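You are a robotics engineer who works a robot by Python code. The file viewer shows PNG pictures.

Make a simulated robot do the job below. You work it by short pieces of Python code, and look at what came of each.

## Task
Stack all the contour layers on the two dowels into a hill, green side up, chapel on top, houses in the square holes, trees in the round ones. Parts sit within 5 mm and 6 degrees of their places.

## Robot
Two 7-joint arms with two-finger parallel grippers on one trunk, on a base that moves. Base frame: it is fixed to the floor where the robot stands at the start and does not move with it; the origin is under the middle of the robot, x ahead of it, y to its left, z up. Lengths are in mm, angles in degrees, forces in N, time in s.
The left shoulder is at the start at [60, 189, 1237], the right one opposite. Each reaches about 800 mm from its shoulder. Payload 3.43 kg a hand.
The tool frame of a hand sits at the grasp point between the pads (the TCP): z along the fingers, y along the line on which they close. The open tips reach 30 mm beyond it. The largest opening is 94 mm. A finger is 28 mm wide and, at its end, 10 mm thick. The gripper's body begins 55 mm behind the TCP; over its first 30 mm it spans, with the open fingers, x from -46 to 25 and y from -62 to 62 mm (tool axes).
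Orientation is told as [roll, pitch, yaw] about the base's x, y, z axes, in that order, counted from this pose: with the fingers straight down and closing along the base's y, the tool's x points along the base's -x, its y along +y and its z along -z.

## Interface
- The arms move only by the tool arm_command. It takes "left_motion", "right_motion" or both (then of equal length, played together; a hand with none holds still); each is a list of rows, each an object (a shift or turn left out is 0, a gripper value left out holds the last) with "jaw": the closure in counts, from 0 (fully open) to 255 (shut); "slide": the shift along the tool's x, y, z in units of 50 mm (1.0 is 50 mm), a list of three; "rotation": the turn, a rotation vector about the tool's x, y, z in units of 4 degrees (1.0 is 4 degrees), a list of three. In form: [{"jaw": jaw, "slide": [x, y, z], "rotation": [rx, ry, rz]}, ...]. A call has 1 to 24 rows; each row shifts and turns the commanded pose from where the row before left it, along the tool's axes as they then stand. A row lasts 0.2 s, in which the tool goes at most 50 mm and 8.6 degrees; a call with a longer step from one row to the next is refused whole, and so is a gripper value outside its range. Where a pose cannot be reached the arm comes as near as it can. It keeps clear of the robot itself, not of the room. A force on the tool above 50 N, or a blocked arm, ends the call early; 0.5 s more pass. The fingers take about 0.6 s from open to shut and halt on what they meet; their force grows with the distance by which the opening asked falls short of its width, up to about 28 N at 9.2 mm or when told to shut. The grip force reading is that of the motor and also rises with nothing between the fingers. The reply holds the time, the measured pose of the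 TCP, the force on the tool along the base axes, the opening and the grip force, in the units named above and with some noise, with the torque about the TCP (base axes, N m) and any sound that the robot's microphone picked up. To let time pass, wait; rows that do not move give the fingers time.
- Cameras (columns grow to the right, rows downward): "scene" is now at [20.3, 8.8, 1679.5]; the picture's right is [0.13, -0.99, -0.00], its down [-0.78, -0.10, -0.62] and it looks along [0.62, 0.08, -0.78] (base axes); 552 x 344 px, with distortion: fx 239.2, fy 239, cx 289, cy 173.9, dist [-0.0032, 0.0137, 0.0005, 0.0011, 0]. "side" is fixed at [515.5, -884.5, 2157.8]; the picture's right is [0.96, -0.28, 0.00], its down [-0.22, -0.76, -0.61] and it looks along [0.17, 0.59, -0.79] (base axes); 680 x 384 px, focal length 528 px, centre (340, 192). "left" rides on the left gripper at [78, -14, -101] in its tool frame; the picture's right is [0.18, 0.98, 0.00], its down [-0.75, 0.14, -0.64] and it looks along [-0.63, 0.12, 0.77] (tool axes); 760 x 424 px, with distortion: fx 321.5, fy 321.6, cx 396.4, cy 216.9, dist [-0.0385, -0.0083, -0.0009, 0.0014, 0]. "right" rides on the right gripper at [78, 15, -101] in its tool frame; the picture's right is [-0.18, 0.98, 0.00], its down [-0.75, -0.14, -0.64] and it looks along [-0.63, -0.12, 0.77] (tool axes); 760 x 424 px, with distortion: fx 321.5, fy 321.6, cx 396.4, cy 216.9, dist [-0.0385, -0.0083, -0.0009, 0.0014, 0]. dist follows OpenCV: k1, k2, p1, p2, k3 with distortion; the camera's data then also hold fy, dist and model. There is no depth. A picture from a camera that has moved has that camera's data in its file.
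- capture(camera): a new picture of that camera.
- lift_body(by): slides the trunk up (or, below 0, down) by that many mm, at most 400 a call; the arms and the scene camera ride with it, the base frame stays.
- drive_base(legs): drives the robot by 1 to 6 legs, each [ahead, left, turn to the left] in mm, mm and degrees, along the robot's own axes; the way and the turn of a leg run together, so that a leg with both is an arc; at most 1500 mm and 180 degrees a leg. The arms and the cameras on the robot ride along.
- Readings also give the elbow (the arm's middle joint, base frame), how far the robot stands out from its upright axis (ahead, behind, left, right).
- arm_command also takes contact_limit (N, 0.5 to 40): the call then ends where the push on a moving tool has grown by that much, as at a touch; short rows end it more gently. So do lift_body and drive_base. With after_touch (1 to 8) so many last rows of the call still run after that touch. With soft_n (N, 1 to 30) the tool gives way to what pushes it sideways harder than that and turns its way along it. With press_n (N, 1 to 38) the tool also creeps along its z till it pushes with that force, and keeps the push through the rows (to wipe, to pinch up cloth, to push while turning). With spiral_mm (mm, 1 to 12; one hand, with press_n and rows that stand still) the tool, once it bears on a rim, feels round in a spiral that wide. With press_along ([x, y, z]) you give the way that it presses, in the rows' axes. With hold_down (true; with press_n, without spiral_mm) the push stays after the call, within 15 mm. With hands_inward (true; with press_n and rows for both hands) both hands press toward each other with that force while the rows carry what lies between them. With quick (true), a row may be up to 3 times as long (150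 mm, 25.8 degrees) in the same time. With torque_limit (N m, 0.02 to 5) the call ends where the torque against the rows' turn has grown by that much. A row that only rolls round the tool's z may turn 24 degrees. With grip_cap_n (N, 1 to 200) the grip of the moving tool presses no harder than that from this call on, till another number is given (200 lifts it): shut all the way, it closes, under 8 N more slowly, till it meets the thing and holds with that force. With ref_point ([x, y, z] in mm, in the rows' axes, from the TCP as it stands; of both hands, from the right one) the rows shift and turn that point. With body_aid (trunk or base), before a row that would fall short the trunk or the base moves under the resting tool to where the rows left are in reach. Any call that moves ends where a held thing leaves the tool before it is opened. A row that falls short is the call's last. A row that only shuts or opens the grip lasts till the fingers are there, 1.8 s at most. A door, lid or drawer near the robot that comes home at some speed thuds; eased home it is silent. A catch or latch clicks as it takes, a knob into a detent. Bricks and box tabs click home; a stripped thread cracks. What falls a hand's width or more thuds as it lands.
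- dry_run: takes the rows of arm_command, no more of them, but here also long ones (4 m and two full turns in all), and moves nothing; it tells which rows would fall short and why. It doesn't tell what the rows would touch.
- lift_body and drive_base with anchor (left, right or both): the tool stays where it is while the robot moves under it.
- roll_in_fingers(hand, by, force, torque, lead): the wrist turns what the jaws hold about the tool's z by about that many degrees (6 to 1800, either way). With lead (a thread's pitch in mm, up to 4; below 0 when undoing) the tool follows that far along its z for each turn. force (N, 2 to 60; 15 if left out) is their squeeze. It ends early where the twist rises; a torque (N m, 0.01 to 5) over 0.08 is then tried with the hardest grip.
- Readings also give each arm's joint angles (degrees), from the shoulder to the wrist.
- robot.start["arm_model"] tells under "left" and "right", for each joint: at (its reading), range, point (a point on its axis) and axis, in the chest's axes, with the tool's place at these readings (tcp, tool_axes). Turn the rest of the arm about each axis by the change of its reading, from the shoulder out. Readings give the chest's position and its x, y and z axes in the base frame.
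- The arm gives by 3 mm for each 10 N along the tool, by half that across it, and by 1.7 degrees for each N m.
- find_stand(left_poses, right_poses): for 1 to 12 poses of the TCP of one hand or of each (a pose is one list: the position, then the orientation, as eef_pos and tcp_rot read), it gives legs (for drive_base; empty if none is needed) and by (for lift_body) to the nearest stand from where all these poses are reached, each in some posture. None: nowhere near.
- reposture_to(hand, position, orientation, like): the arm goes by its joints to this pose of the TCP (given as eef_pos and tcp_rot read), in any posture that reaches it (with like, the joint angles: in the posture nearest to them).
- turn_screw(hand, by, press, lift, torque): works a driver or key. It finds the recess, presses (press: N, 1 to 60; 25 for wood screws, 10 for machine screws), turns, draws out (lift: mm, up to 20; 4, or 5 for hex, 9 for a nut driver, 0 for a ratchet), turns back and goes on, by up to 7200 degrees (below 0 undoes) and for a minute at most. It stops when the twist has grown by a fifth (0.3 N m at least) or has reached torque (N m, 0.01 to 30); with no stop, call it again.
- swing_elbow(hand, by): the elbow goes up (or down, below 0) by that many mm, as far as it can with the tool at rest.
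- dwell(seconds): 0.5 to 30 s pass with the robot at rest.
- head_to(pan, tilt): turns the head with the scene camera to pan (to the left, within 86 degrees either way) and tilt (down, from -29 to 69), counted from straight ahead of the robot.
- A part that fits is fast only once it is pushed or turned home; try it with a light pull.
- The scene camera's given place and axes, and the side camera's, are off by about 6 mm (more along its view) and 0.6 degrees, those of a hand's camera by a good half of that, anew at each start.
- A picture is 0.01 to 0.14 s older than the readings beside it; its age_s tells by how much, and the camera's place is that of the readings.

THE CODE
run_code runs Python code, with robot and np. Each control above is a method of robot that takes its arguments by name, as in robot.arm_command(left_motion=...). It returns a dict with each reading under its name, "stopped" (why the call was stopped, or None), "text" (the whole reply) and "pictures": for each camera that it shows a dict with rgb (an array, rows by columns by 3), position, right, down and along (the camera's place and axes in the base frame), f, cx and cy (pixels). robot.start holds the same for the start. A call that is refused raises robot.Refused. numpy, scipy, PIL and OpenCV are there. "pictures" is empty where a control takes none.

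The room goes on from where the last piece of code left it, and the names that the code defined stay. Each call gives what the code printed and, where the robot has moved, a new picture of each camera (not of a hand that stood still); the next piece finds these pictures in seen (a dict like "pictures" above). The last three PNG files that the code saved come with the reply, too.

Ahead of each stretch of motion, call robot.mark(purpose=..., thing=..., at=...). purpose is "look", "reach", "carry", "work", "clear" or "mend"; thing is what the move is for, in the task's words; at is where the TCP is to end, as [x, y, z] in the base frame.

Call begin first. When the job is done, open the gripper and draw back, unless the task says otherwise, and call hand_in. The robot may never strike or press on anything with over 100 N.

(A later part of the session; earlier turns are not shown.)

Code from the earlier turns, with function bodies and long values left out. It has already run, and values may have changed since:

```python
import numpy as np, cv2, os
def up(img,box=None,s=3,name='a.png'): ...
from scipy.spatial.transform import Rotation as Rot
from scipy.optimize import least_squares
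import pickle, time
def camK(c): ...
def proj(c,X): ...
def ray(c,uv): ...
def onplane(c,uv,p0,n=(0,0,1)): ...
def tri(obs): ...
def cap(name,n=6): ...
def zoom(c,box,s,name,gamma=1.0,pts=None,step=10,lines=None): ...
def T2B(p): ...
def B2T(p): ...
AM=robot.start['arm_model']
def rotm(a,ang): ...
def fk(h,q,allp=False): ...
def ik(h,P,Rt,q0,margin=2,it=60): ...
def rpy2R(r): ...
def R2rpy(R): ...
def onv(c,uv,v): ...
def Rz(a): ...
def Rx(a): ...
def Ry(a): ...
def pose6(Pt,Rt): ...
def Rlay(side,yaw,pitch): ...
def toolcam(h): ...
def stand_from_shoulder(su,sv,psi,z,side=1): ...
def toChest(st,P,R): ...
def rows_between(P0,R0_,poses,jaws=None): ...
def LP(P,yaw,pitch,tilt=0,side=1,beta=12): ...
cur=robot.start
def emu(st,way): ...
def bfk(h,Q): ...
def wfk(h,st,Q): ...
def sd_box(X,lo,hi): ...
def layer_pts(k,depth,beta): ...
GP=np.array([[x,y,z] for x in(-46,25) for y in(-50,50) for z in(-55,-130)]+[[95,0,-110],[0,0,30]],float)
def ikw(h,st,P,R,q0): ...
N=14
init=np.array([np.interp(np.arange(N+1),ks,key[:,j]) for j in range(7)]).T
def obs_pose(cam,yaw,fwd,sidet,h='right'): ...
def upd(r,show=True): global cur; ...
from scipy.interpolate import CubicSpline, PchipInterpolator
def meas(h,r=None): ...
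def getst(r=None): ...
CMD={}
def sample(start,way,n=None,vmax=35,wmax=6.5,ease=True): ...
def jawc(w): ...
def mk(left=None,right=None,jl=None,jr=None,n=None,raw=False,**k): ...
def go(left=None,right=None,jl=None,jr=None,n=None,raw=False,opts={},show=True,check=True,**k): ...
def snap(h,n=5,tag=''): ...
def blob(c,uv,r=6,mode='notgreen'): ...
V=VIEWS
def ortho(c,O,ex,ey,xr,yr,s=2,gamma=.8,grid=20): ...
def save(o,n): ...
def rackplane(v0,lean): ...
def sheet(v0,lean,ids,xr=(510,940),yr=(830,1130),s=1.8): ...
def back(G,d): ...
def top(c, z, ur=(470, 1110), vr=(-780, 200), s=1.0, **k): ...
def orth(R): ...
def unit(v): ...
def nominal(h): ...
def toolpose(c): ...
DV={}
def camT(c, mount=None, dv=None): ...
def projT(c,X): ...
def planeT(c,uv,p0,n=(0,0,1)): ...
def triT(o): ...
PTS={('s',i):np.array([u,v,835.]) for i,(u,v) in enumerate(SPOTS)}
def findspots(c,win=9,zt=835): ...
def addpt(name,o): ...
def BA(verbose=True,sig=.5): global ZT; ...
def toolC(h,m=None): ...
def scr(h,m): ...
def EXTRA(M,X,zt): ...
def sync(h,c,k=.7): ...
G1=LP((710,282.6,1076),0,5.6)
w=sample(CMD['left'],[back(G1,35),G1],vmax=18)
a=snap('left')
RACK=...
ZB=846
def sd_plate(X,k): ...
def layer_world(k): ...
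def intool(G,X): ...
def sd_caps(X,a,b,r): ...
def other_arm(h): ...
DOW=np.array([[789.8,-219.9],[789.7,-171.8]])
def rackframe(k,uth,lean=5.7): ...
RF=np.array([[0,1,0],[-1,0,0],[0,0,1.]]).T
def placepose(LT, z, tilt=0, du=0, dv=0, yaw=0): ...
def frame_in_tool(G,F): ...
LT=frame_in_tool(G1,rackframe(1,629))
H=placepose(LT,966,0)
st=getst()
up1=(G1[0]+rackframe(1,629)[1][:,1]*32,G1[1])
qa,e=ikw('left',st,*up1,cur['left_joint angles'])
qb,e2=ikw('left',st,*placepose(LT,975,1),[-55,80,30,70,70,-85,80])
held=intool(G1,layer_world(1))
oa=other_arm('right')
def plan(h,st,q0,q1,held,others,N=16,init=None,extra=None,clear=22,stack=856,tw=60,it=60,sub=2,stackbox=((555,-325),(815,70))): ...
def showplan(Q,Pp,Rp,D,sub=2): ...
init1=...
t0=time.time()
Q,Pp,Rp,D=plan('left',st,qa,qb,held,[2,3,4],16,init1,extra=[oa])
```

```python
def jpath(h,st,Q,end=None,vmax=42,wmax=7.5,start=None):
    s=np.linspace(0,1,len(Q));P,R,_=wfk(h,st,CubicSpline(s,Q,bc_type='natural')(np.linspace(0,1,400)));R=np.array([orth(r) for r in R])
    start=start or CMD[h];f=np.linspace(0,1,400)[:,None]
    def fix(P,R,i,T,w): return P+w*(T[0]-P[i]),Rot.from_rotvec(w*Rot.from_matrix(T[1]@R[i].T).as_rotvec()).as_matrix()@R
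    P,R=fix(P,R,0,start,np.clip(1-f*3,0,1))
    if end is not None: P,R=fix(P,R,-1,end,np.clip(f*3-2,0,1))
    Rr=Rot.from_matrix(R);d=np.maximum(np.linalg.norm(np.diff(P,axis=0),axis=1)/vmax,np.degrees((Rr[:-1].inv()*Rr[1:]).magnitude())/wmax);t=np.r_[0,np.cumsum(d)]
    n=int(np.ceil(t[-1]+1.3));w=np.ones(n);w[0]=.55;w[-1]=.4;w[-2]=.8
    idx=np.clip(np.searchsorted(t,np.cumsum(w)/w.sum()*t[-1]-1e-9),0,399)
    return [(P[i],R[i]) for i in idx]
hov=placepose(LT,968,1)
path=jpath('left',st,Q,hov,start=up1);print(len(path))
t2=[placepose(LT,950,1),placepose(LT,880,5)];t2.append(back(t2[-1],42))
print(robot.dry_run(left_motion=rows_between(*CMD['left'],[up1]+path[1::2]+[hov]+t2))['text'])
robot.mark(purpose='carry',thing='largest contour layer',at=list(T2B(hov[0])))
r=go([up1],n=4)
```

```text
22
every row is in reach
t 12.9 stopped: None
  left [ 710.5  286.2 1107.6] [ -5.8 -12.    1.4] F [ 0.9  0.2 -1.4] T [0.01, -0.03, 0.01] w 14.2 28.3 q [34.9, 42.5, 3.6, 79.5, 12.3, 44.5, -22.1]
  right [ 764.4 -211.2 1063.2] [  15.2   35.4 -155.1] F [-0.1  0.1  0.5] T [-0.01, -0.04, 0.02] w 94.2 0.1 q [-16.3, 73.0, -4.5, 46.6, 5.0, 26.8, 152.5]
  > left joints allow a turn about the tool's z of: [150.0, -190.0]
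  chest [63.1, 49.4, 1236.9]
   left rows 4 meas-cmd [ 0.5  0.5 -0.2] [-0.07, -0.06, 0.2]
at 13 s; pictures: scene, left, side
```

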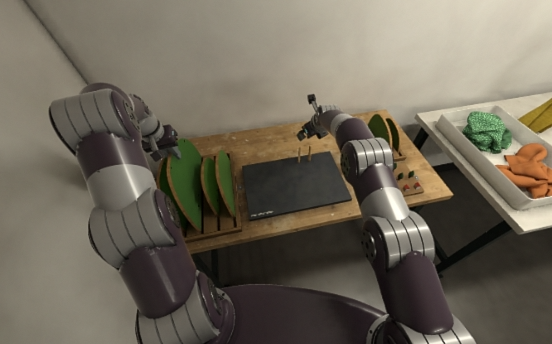

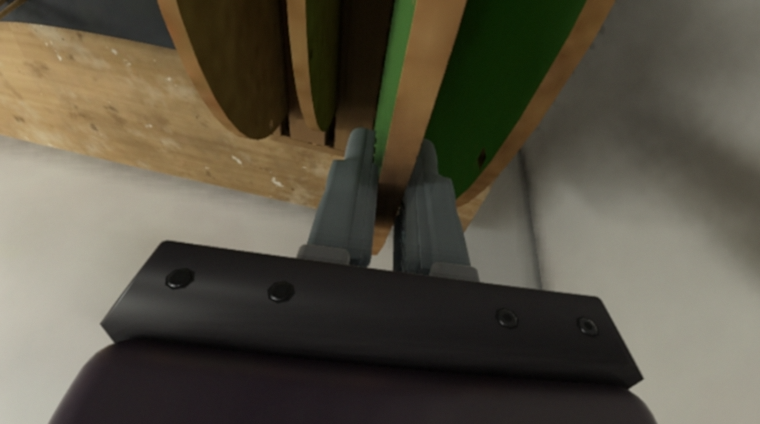

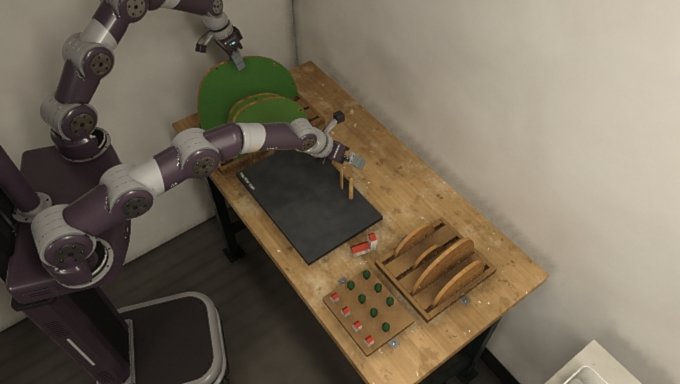

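```python
a=snap('left');idL1=a['id']
r=go(path,raw=True)
a=snap('left');b=snap('right',8);s=snap('side');print(a['id'],b['id'],s['id'])
zoom(b,(300,120,440,220),10,'a.png',1,pts=[(396.2,176.4),(331.8,168.3)]);zoom(s,(160,100,400,290),6,'b.png',.8)
```

```text
t 18.6 stopped: None
  left [ 581.8 -138.9  973.4] [-88.9  -0.1 101.8] F [ 0.  -0.8 -1.2] T [-0.07, 0.06, -0.08] w 14.2 28.1 q [-42.7, 63.3, 50.0, 44.9, 76.0, -83.3, 69.1]
  right [ 762.4 -212.7 1063.6] [  15.1   35.4 -155.1] F [ 0.2  0.9 -0.2] T [0.02, 0.0, 0.03] w 94.2 0.1 q [-16.4, 77.0, -12.1, 50.7, 5.0, 26.3, 152.5]
  > left joints allow a turn about the tool's z of: [250.0, -110.0]
  chest [62.6, 46.7, 1241.0]
   left rows 22 meas-cmd [ 1.1 -0.   2.4] [-0.13, -0.0, -0.2]
14 15 16
at 19 s; pictures: scene, left, side, a.png, b.png
```

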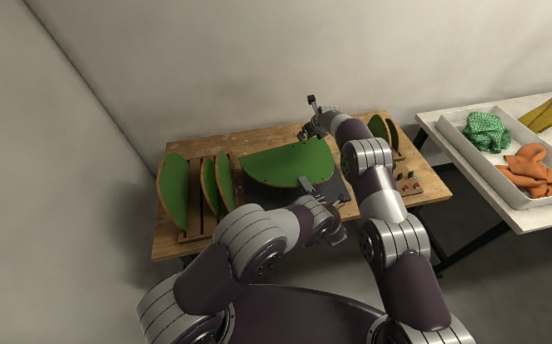

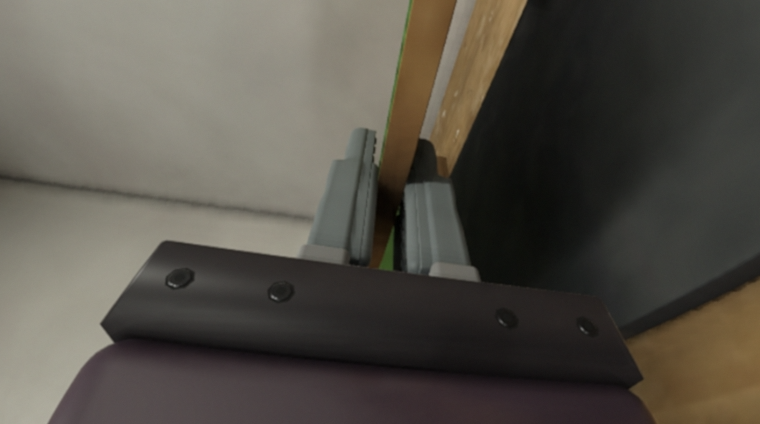

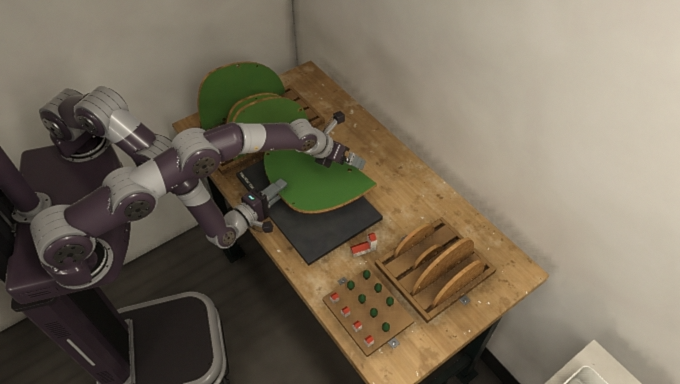

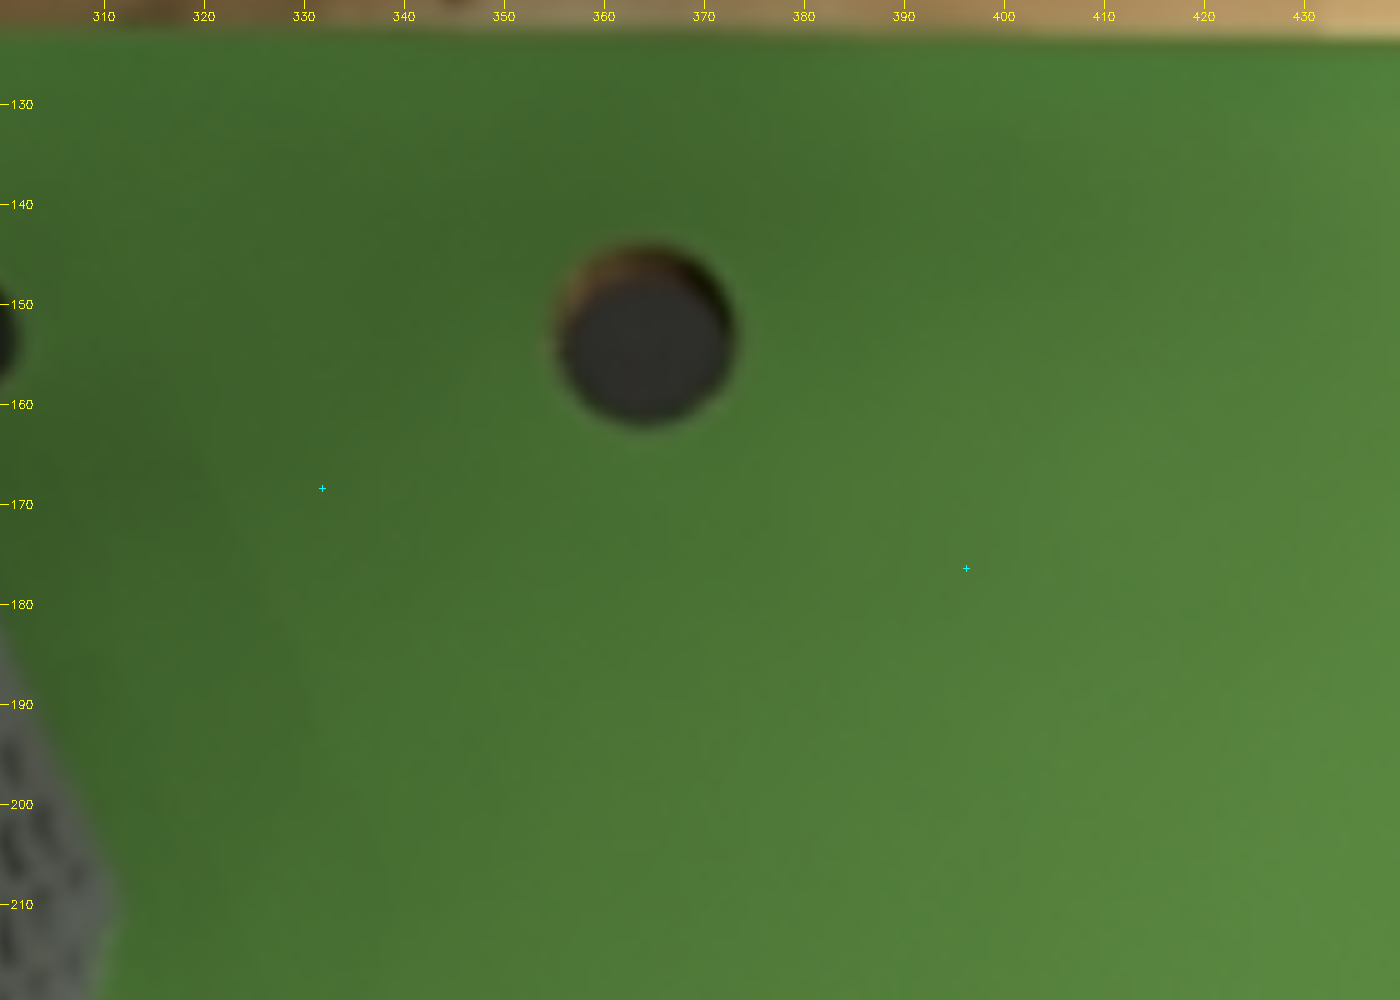

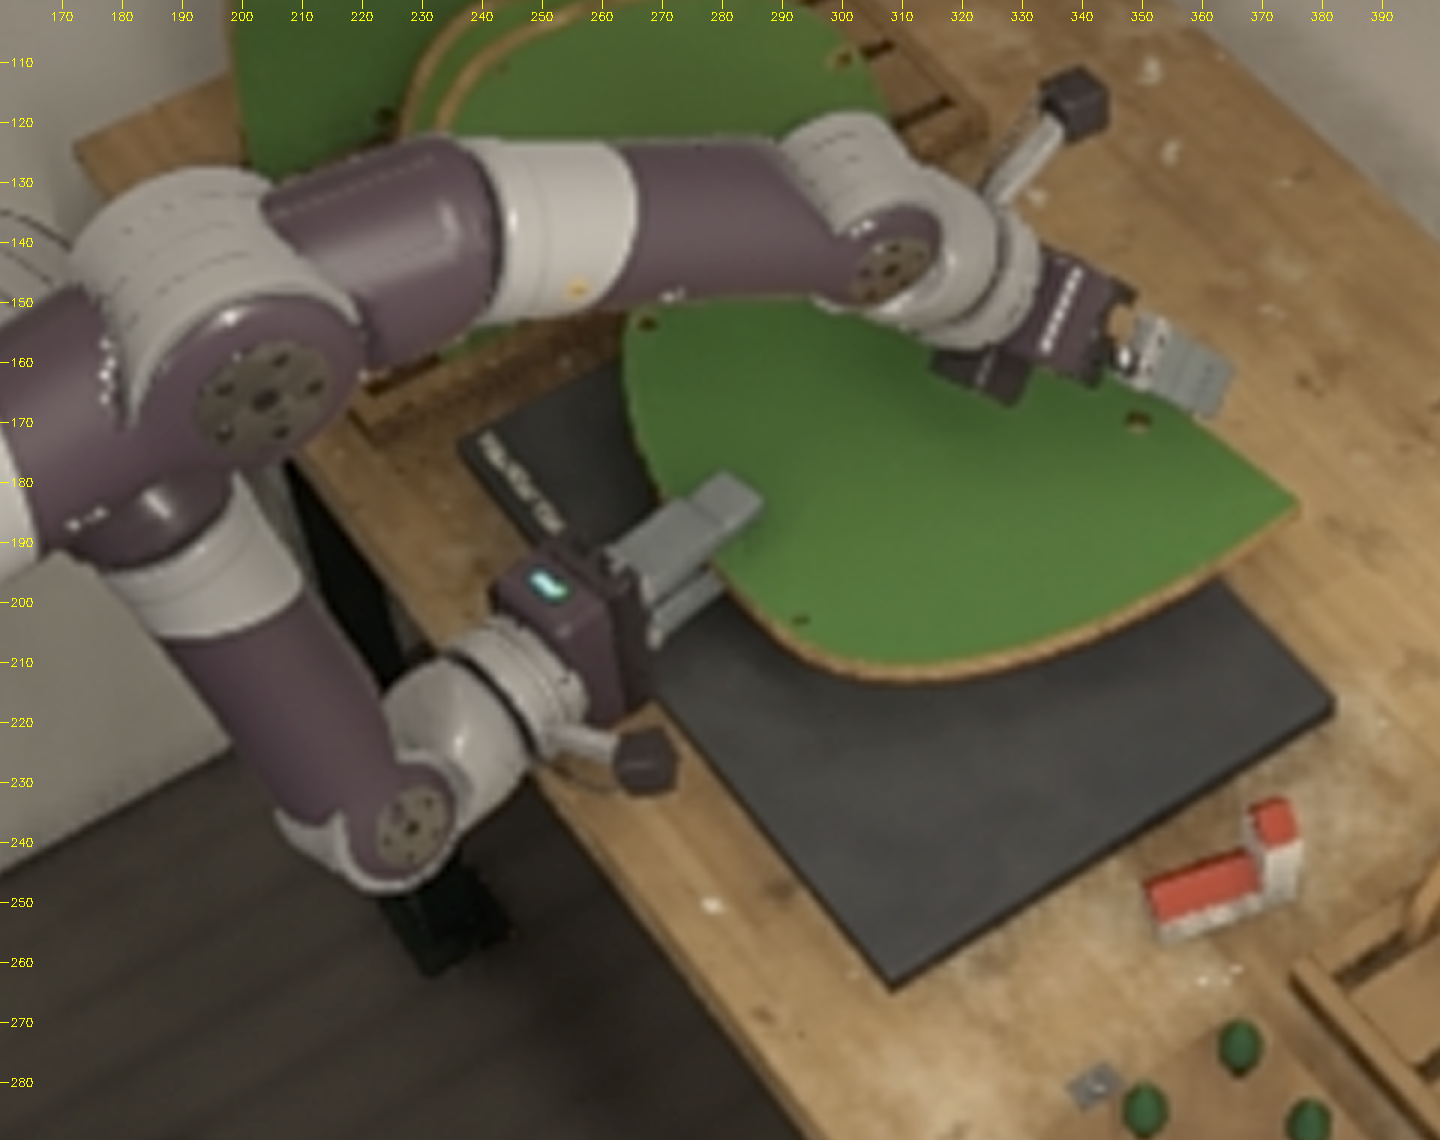

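```python
print(findspots(V[15]));BA(False)
save(np.hstack([zoom(V[13],(280,0,500,290),3.5,None,.6,step=20),zoom(V[14],(280,0,500,290),3.5,None,.6,step=20)]),'a.png')
zoom(V[15],(0,0,760,424),2,'b.png',.8,step=20)
zoom(V[2],(100,100,320,270),6,'c.png',.6,step=20)
tc=toolC('left')
print(onplane(tc,[(281,114),(264,111),(236,140),(216,141),(145,221),(185,228),(499,153),(515,155),(535,190),(549,195),(600,281),(575,283)],(14,0,0),(1,0,0)))
```

```text
11
[[ 14.  -47.8  29.9]
 [ 14.  -54.9  30. ]
 [ 14.  -56.1   3.3]
 [ 14.  -61.9   0.6]
 [ 14.  -61.4 -41.4]
 [ 14.  -51.4 -41.8]
 [ 14.   48.   29.5]
 [ 14.   56.   30.4]
 [ 14.   56.3   3.1]
 [ 14.   61.5   1.2]
 [ 14.   61.5 -40.8]
 [ 14.   52.5 -42.8]]
at 19 s; pictures: a.png, b.png, c.png
```

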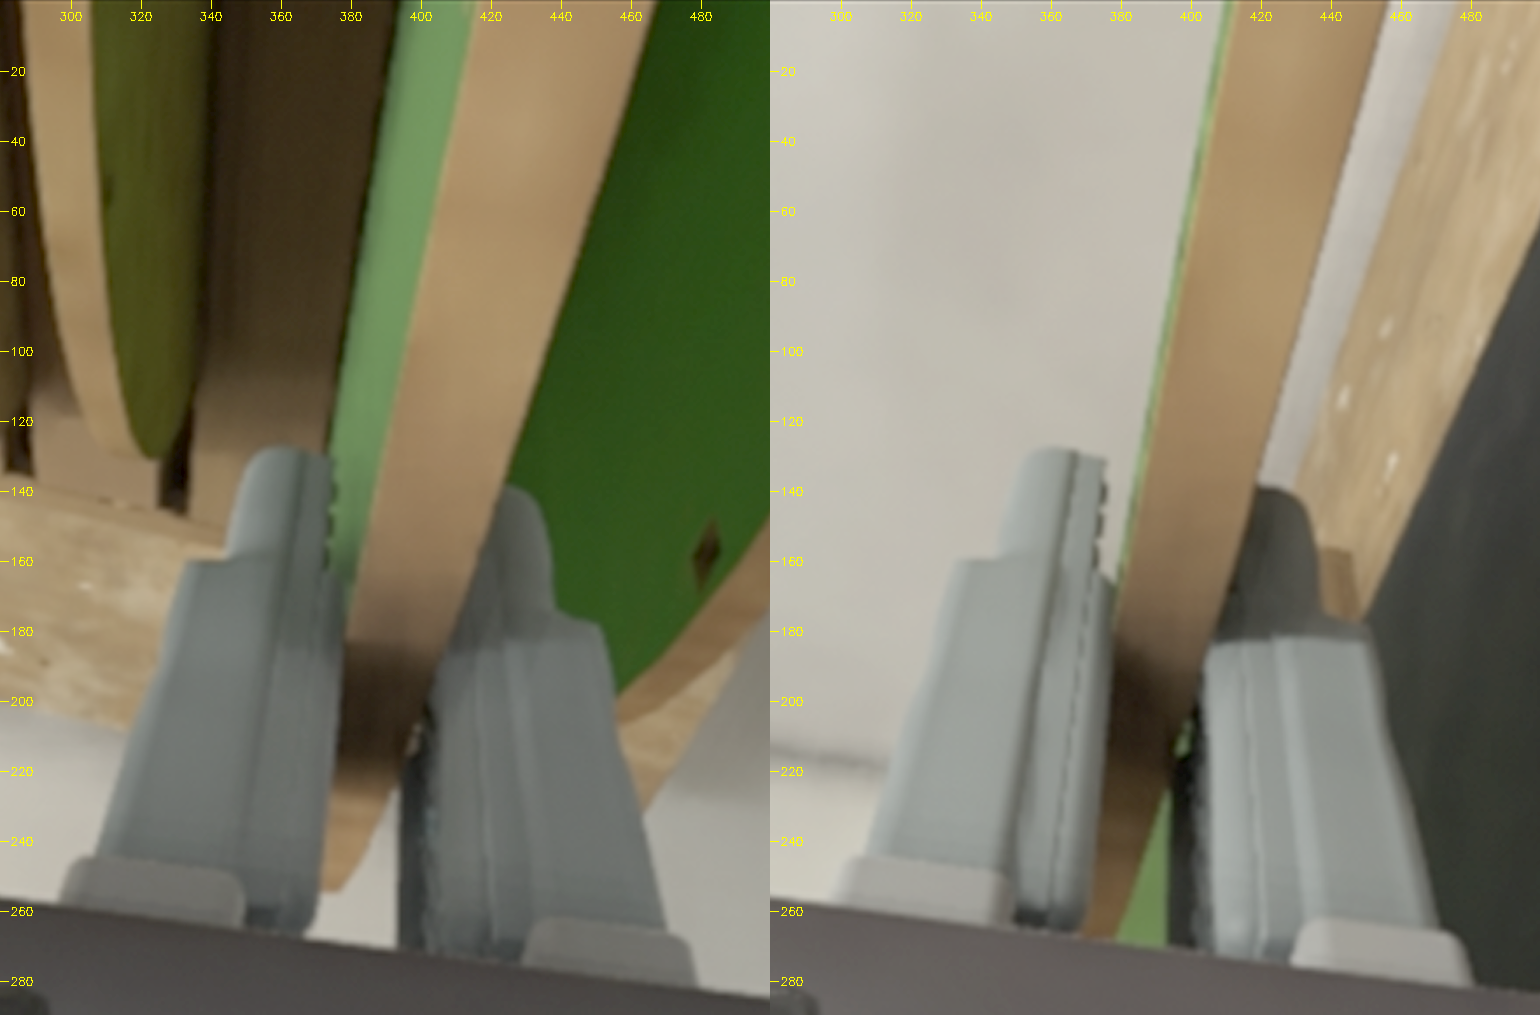

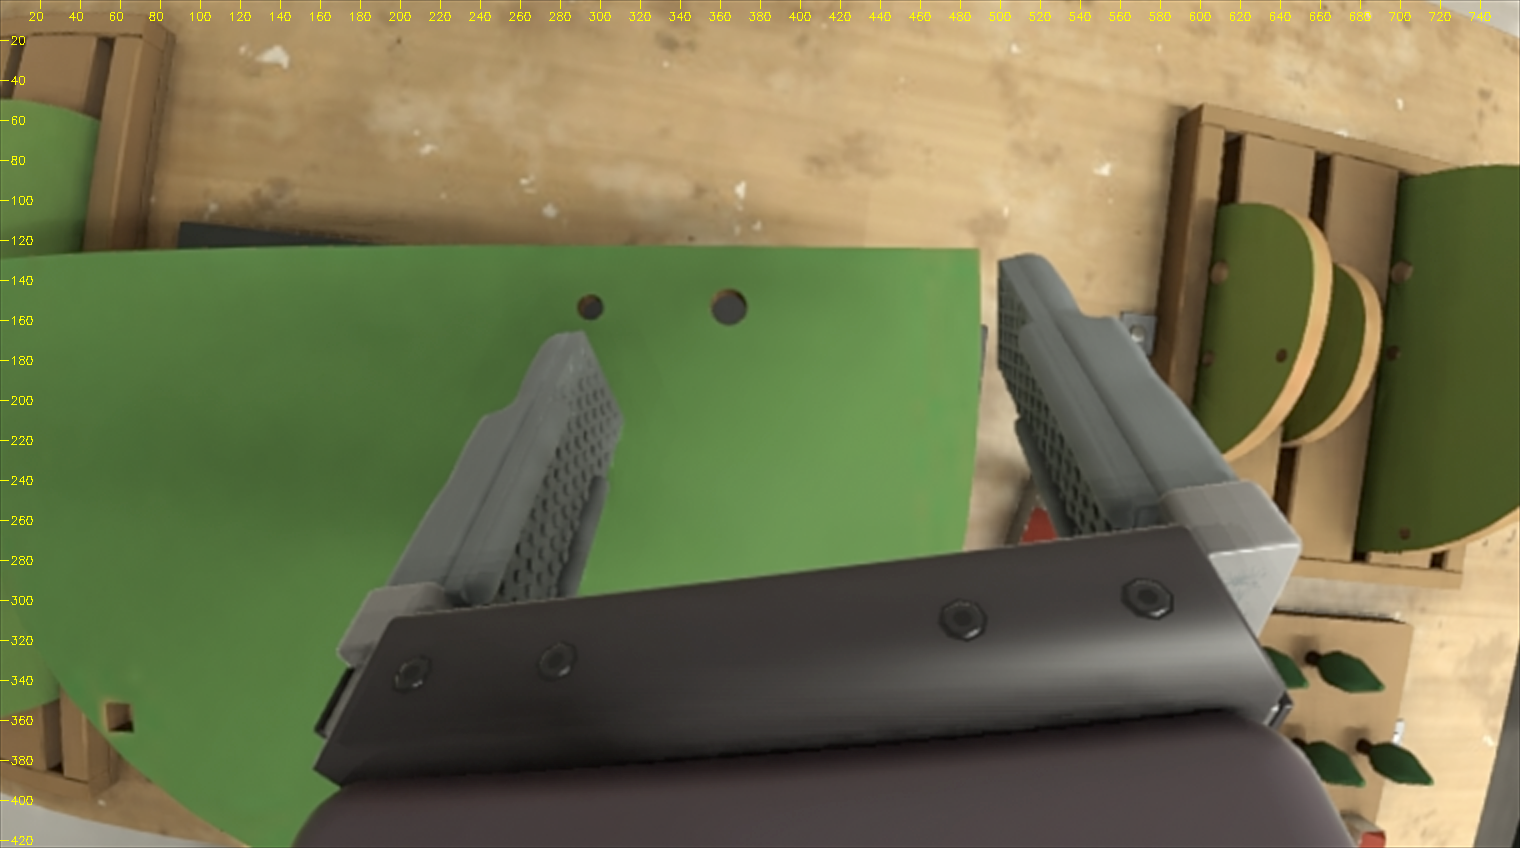

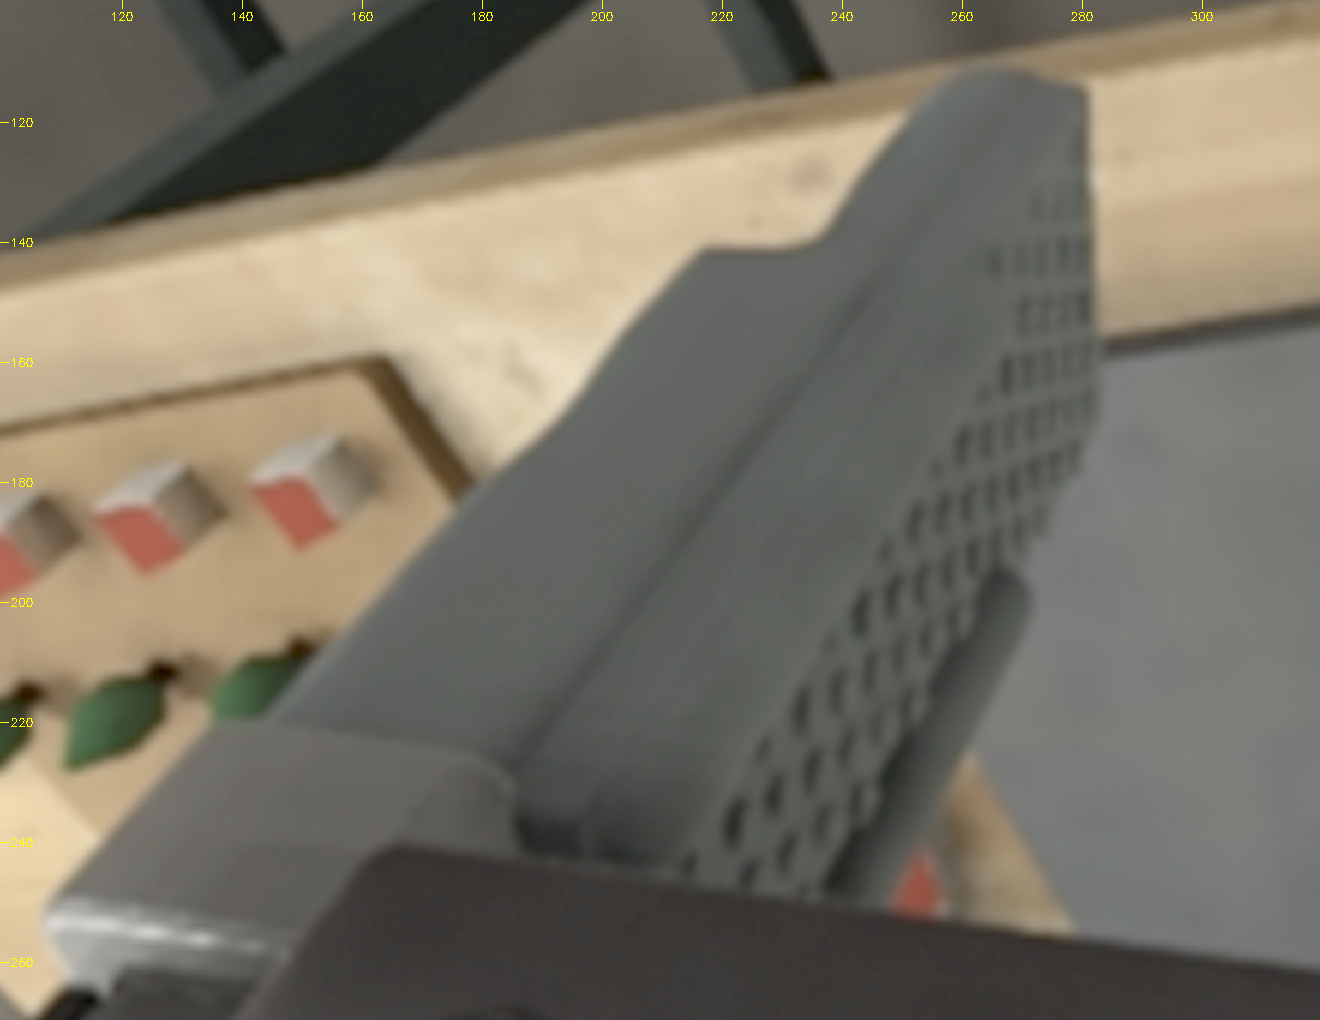

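```python
def fitcircle(c,uv,r,z,n=(0,0,1),chan=lambda p:p[...,1]-p[...,0]*.5-p[...,2]*.5,p0=None):
    # edge of a hole in the green face, fitted on the plane
    X=planeT(c,uv,z if p0 is None else p0,n)[0];n=unit(n);ex=unit(np.cross([0,1,0],n));ey=np.cross(n,ex)
    from scipy.ndimage import map_coordinates
    g=chan(c['rgb'].astype(float));cc=camT(c)
    for it in range(3):
        an=np.linspace(0,2*np.pi,48,endpoint=False);rr=np.linspace(max(r-3,.5),r+3,61);d=np.cos(an)[:,None]*ex+np.sin(an)[:,None]*ey
        q=proj(cc,T2B((X+d[:,None]*rr[None,:,None]).reshape(-1,3)));pr=map_coordinates(g,[q[:,1],q[:,0]],order=3,mode='nearest').reshape(48,61)
        hi=pr[:,-8:].mean(1);k=[]
        for p_,h_ in zip(pr,hi):
            lo=p_[10:].min();t=(lo+h_)/2;j=np.where(p_<t)[0];j=min(j[-1],59) if len(j) else 30;k.append(rr[j]+(rr[1]-rr[0])*np.clip((t-p_[j])/(p_[j+1]-p_[j]+1e-9),0,1))
        k=np.array(k);A=np.c_[np.ones(48),np.cos(an),np.sin(an)];s=least_squares(lambda x:A@x-k,[r,0,0],loss='soft_l1',f_scale=.15).x
        X=X+s[1]*ex+s[2]*ey;r=s[0]
    return X,2*r,float(np.std(A@s-k))
b=V[15]
Xa,da,ea=fitcircle(b,(364.2,153.2),6.3,965);Xb,db,eb=fitcircle(b,(295,153.3),4.3,965);print(Xa,da,ea,Xb,db,eb,np.linalg.norm(Xa-Xb))
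ua=projT(b,Xa)[0];print(ua,projT(b,Xb))
for nm,o in {'thick':[(15,ua),(16,blob(V[16],(349.3,169.6),4))],'sq':[(15,(59,358.3)),(16,blob(V[16],(267.5,153.5),3))],'corner':[(15,(489.5,124.3)),(16,(376.3,183.3))]}.items(): print(nm,*triT(o))
# green plane seen edge-on by the left camera
a=V[14];p,v=ray(camT(a),[(408.5,2),(393.5,80),(384,130)]);p=B2T(p);v=B2T(v);n=unit(np.cross(v[0],v[2]));print('cam',p,'edge-on normal',(n*100).round(2),'z at holes',p[2]-(n[0]*(805-p[0])+n[1]*(-200-p[1]))/n[2])
print(planeT(V[16],blob(V[16],(293,203),3),978))
print('dowel tips now',projT(b,PTS['thick']),projT(b,PTS['thin']),'cam',B2T(camT(b)['position']))
print(planeT(b,[(100,125.2),(250,122.3),(400,123),(485,124.2)],965))
```

```text
[ 800.8 -195.4  965. ] 12.724387502788694 0.055684191135170646 [ 794.1 -148.5  965. ] 8.681041243431437 0.053846970849767826 47.41298919080448
[363.9 153. ] [[294.7 153.2]]
thick [ 801.5 -195.3  960.3] [0.0, 0.0]
sq [634.4   2.1 976.7] [7.9, 7.9]
corner [ 835.1 -284.1  960.5] [0.7, 0.7]
cam [ 500.1 -231.8  984.9] edge-on normal [ 6.7  0.4 99.8] z at holes 964.2068925282393
[[ 579.6 -218.4  978. ]]
dowel tips now [[394.4 175.2]] [[329.9 166.9]] cam [ 765.8 -199.6 1192.1]
[[ 795.8  -16.5  965. ]
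 [ 810.8 -116.3  965. ]
 [ 825.3 -217.9  965. ]
 [ 834.  -279.3  965. ]]
at 19 s; pictures: none, as the robot has not moved
```

```python
from scipy.ndimage import map_coordinates
from skimage import measure
```

```text
Traceback (most recent call last):
  File "code31", line 3, in <module>
    from skimage import measure
ModuleNotFoundError: No module named 'skimage'
at 19 s; pictures: none, as the robot has not moved
```

```python
from scipy.ndimage import map_coordinates
c=V[11];cc=camT(c);im=c['rgb'].astype(float);g=im[...,0]-im[...,2]
def edgepts(g,ctr,rmax,n=72):
    out=[]
    for an in np.linspace(0,2*np.pi,n,endpoint=False):
        rr=np.linspace(0,rmax,200);p=map_coordinates(g,[ctr[1]+rr*np.sin(an),ctr[0]+rr*np.cos(an)],order=3)
        bg=np.median(p[-25:]);j=np.where(p>bg+12)[0][-1];hi=p[max(0,j-30):j].max();j=np.where(p>(hi+bg)/2)[0][-1]
        out.append((ctr[0]+rr[j]*np.cos(an),ctr[1]+rr[j]*np.sin(an)))
    return np.array(out)
res_=[]
for ctr,x0 in(((392,179),(789.8,-220,6,949)),((335,172),(789.8,-172,4,949))):
    E_=edgepts(g,ctr,20);p,v=ray(cc,E_);p=B2T(p);v=B2T(v)
    def f(x):
        zs=np.linspace(856,x[3],60);X=p[:2]+v[:,None,:2]*((zs-p[2])/v[:,2:3])[...,None];return np.linalg.norm(X-x[:2],axis=2).min(1)-x[2]
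    s=least_squares(f,x0,loss='soft_l1',f_scale=.15);print(s.x.round(2).tolist(),np.std(s.fun).round(2));res_.append(s.x)
print(np.linalg.norm(res_[0][:2]-res_[1][:2]))
zoom(V[7],(80,45,180,110),12,'a.png',1,pts=projT(V[7],[[*res_[0][:2],951],[*res_[1][:2],951],[*res_[0][:2],856],[*res_[1][:2],856]]))
```

```text
[790.13, -220.18, 6.25, 942.56] 0.1
[789.67, -171.0, 4.27, 942.46] 0.08
49.181213439605365
at 19 s; pictures: a.png
```

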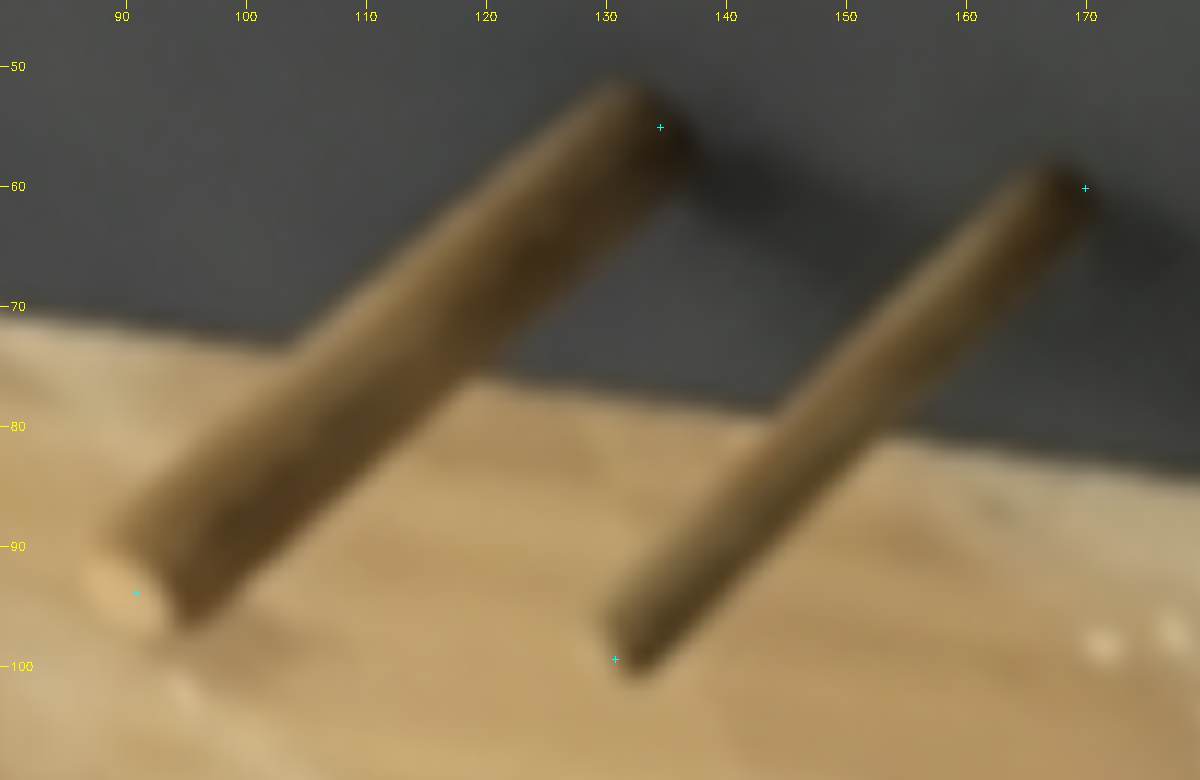

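```python
DOW=np.array([[790.1,-220.0],[789.7,-171.6]]);SP=48.4
def holes(b,ua,ub,z0):
    Xa,da,ea=fitcircle(b,ua,6.4,z0);Xb,db,eb=fitcircle(b,ub,4.4,z0);cp=B2T(camT(b)['position']);s=SP/np.linalg.norm(Xa-Xb)
    Xa=cp+(Xa-cp)*s;Xb=cp+(Xb-cp)*s;print('holes',Xa.round(2).tolist(),Xb.round(2).tolist(),'dia',round(da*s,2),round(db*s,2),'fit',round(ea,2),round(eb,2));return Xa,Xb
def layerframe(Xa,Xb,n):
    n=unit(n);ex=Xb-Xa;ex=unit(ex-n*(ex@n));return (Xa+Xb)/2-5*n,np.array([ex,np.cross(n,ex),n]).T
DYAW=np.degrees(np.arctan2(-(DOW[1,0]-DOW[0,0]),DOW[1,1]-DOW[0,1]));print(DYAW)
def placepose(LT,z,tilt=0,du=0,dv=0,yaw=0):
    R=Rz(yaw+DYAW*.7)@Ry(tilt)@RF;p=np.r_[DOW.mean(0)+[du,dv],z];Rt=R@LT[1].T
    return p-Rt@LT[0],Rt
Xa,Xb=holes(V[15],(364,153),(295,153.3),962)
LT=frame_in_tool(CMD['left'],layerframe(Xa,Xb,n));print(LT[0])
tg=placepose(LT,968,2);print(tg[0],CMD['left'][0])
mid=(CMD['left'][0]+[0,0,5],Ry(-1.5)@CMD['left'][1])
robot.mark(purpose='carry',thing='largest contour layer',at=list(T2B(tg[0])))
r=go([mid]+sample(mid,[tg],n=4),raw=True)
a=snap('left');b=snap('right',8);print(a['id'],b['id'],findspots(b));BA(False)
Xa,Xb=holes(b,projT(b,[*DOW[0],973])[0],projT(b,[*DOW[1],973])[0],973)
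zoom(b,(300,130,440,220),10,'a.png',1);zoom(a,(280,0,500,290),3.5,'b.png',.6,step=20)
```

```text
0.47350805873489943
holes [801.53, -195.33, 960.27] [794.69, -147.42, 960.27] dia 12.99 8.86 fit 0.06 0.05
[ 77.   11.6 205.8]
[ 578.8 -134.2  976.6] [ 580.7 -138.9  971. ]
t 20.0 stopped: None
  left [ 580.7 -136.4  977.6] [-90.8   0.2  94.2] F [ 0.1 -0.5 -1.3] T [-0.0, 0.22, -0.01] w 14.2 28.5 q [-41.3, 58.7, 55.5, 49.2, 66.3, -84.2, 75.3]
  right [ 762.5 -212.5 1063.6] [  15.1   35.4 -155.1] F [-0.2 -0.2 -0.4] T [-0.02, 0.02, 0.01] w 94.2 0.1 q [-16.4, 76.9, -12.1, 50.7, 5.0, 26.3, 152.5]
  > left joints allow a turn about the tool's z of: [250.0, -110.0]
  chest [62.7, 46.8, 1241.0]
   left rows 5 meas-cmd [ 1.9 -2.2  1. ] [0.02, -0.05, -0.02]
17 18 11
holes [790.72, -219.64, 972.26] [790.07, -171.25, 972.26] dia 12.9 8.89 fit 0.09 0.06
at 20 s; pictures: scene, left, side, a.png, b.png
```

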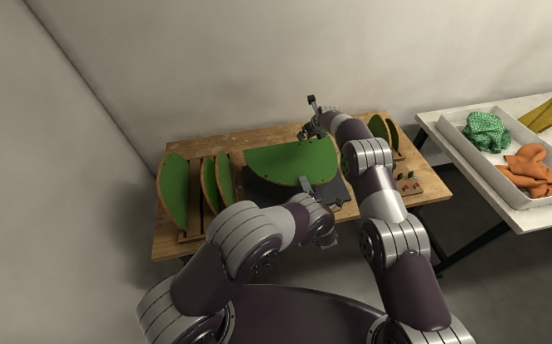

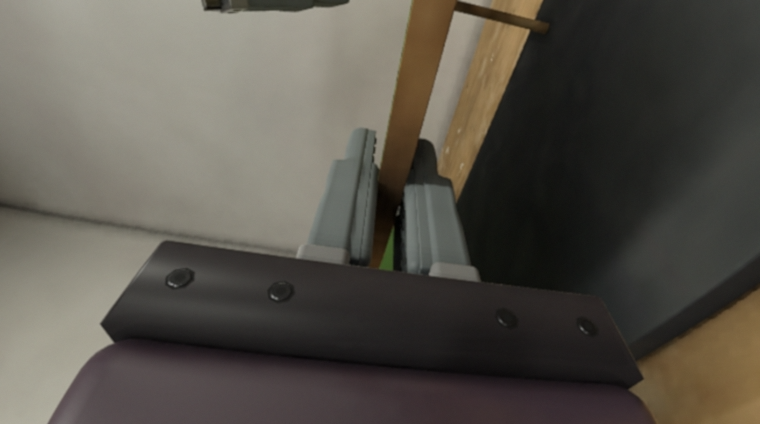

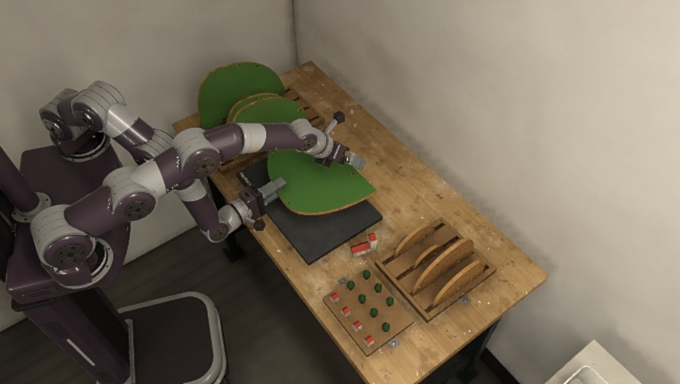

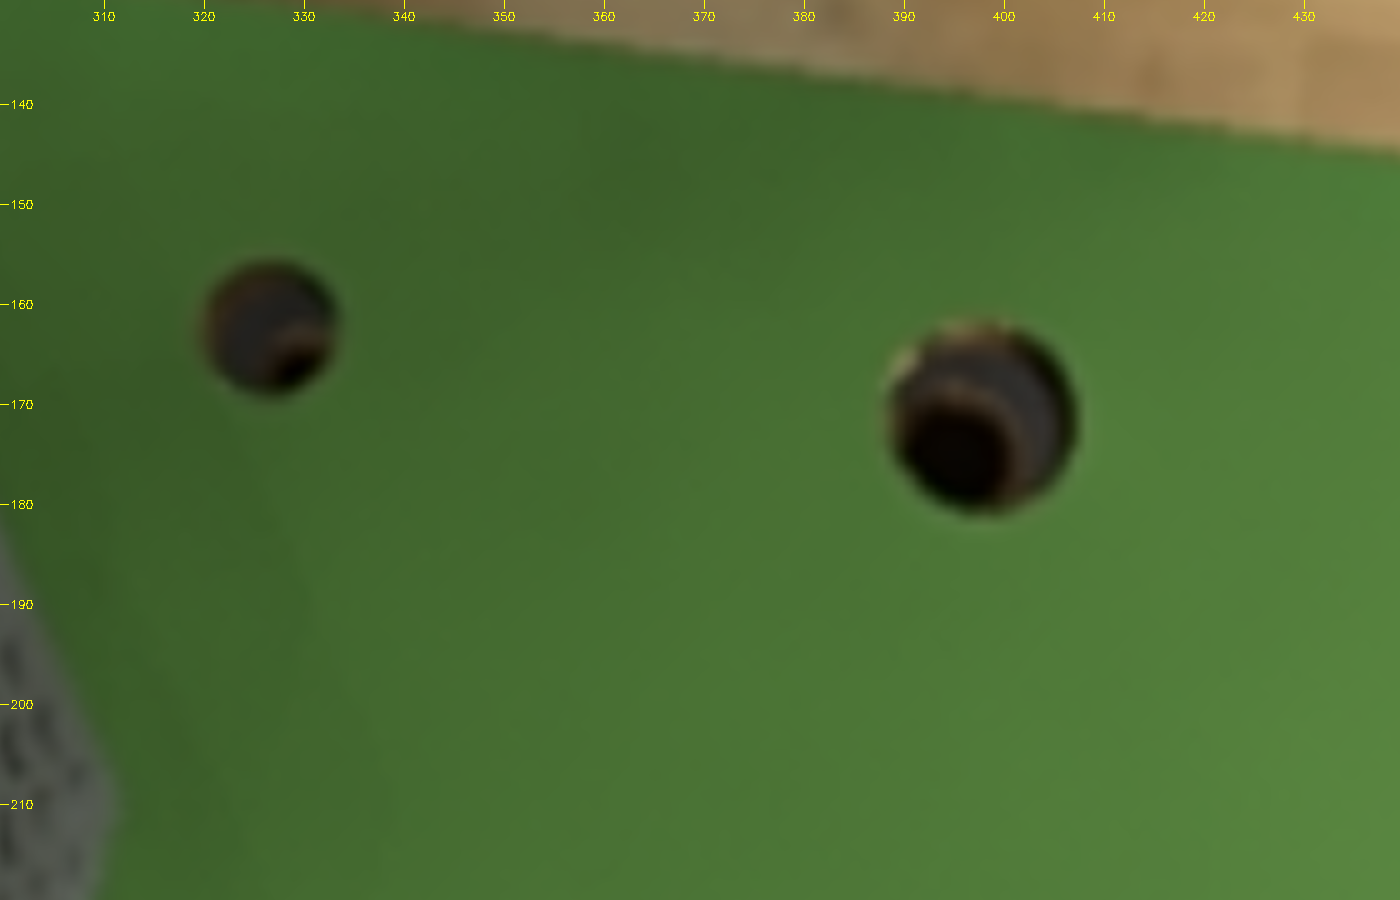

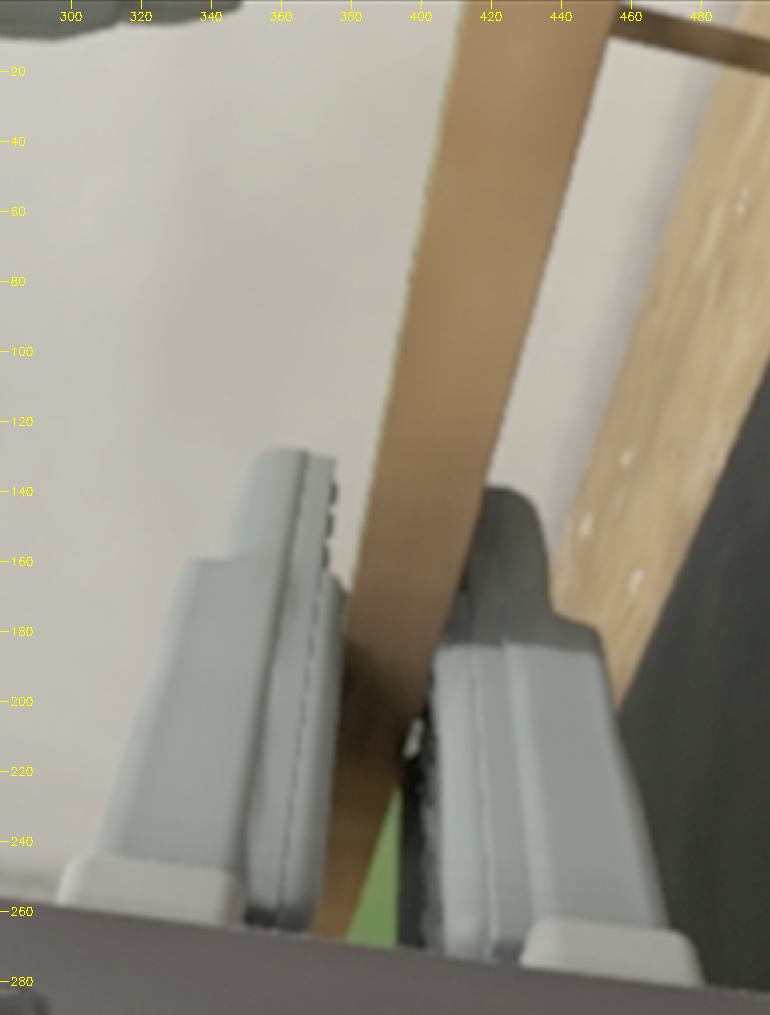

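```python
def edgeon(a,pts):
    p,v=ray(camT(a),pts);v=B2T(v);n=unit(np.cross(v[0],v[-1]));return n*np.sign(n[2])
n=edgeon(V[17],[(410.5,2),(385.5,130)]);print((n*100).round(2))
LT=frame_in_tool(CMD['left'],layerframe(Xa,Xb,n))
r=go([placepose(LT,960,2.2),placepose(LT,950,2.2),placepose(LT,940,2.4),placepose(LT,930,2.6)],raw=True,opts=dict(contact_limit=5))
a=snap('left');b=snap('right',6);print(a['id'],b['id'])
zoom(b,(300,130,440,220),10,'a.png',1)
```

```text
[ 3.7 -0.2 99.9]
t 21.9 stopped: None
  left [ 580.8 -134.1  941.9] [-90.6   0.4  93.8] F [-0.3 -0.1 -0.8] T [0.01, 0.21, 0.01] w 14.2 27.1 q [-41.1, 67.3, 52.9, 43.9, 65.7, -84.0, 76.0]
  right [ 762.5 -212.5 1063.6] [  15.1   35.4 -155.1] F [0.7 0.7 0. ] T [-0.02, 0.01, -0.03] w 94.2 0.1 q [-16.4, 76.9, -12.1, 50.7, 5.0, 26.3, 152.5]
  > left joints allow a turn about the tool's z of: [250.0, -100.0]
  chest [62.7, 46.8, 1241.0]
   left rows 4 meas-cmd [ 1.7 -1.2  1.1] [-0.02, -0.33, 0.02]
19 20
at 22 s; pictures: scene, left, side, a.png
```

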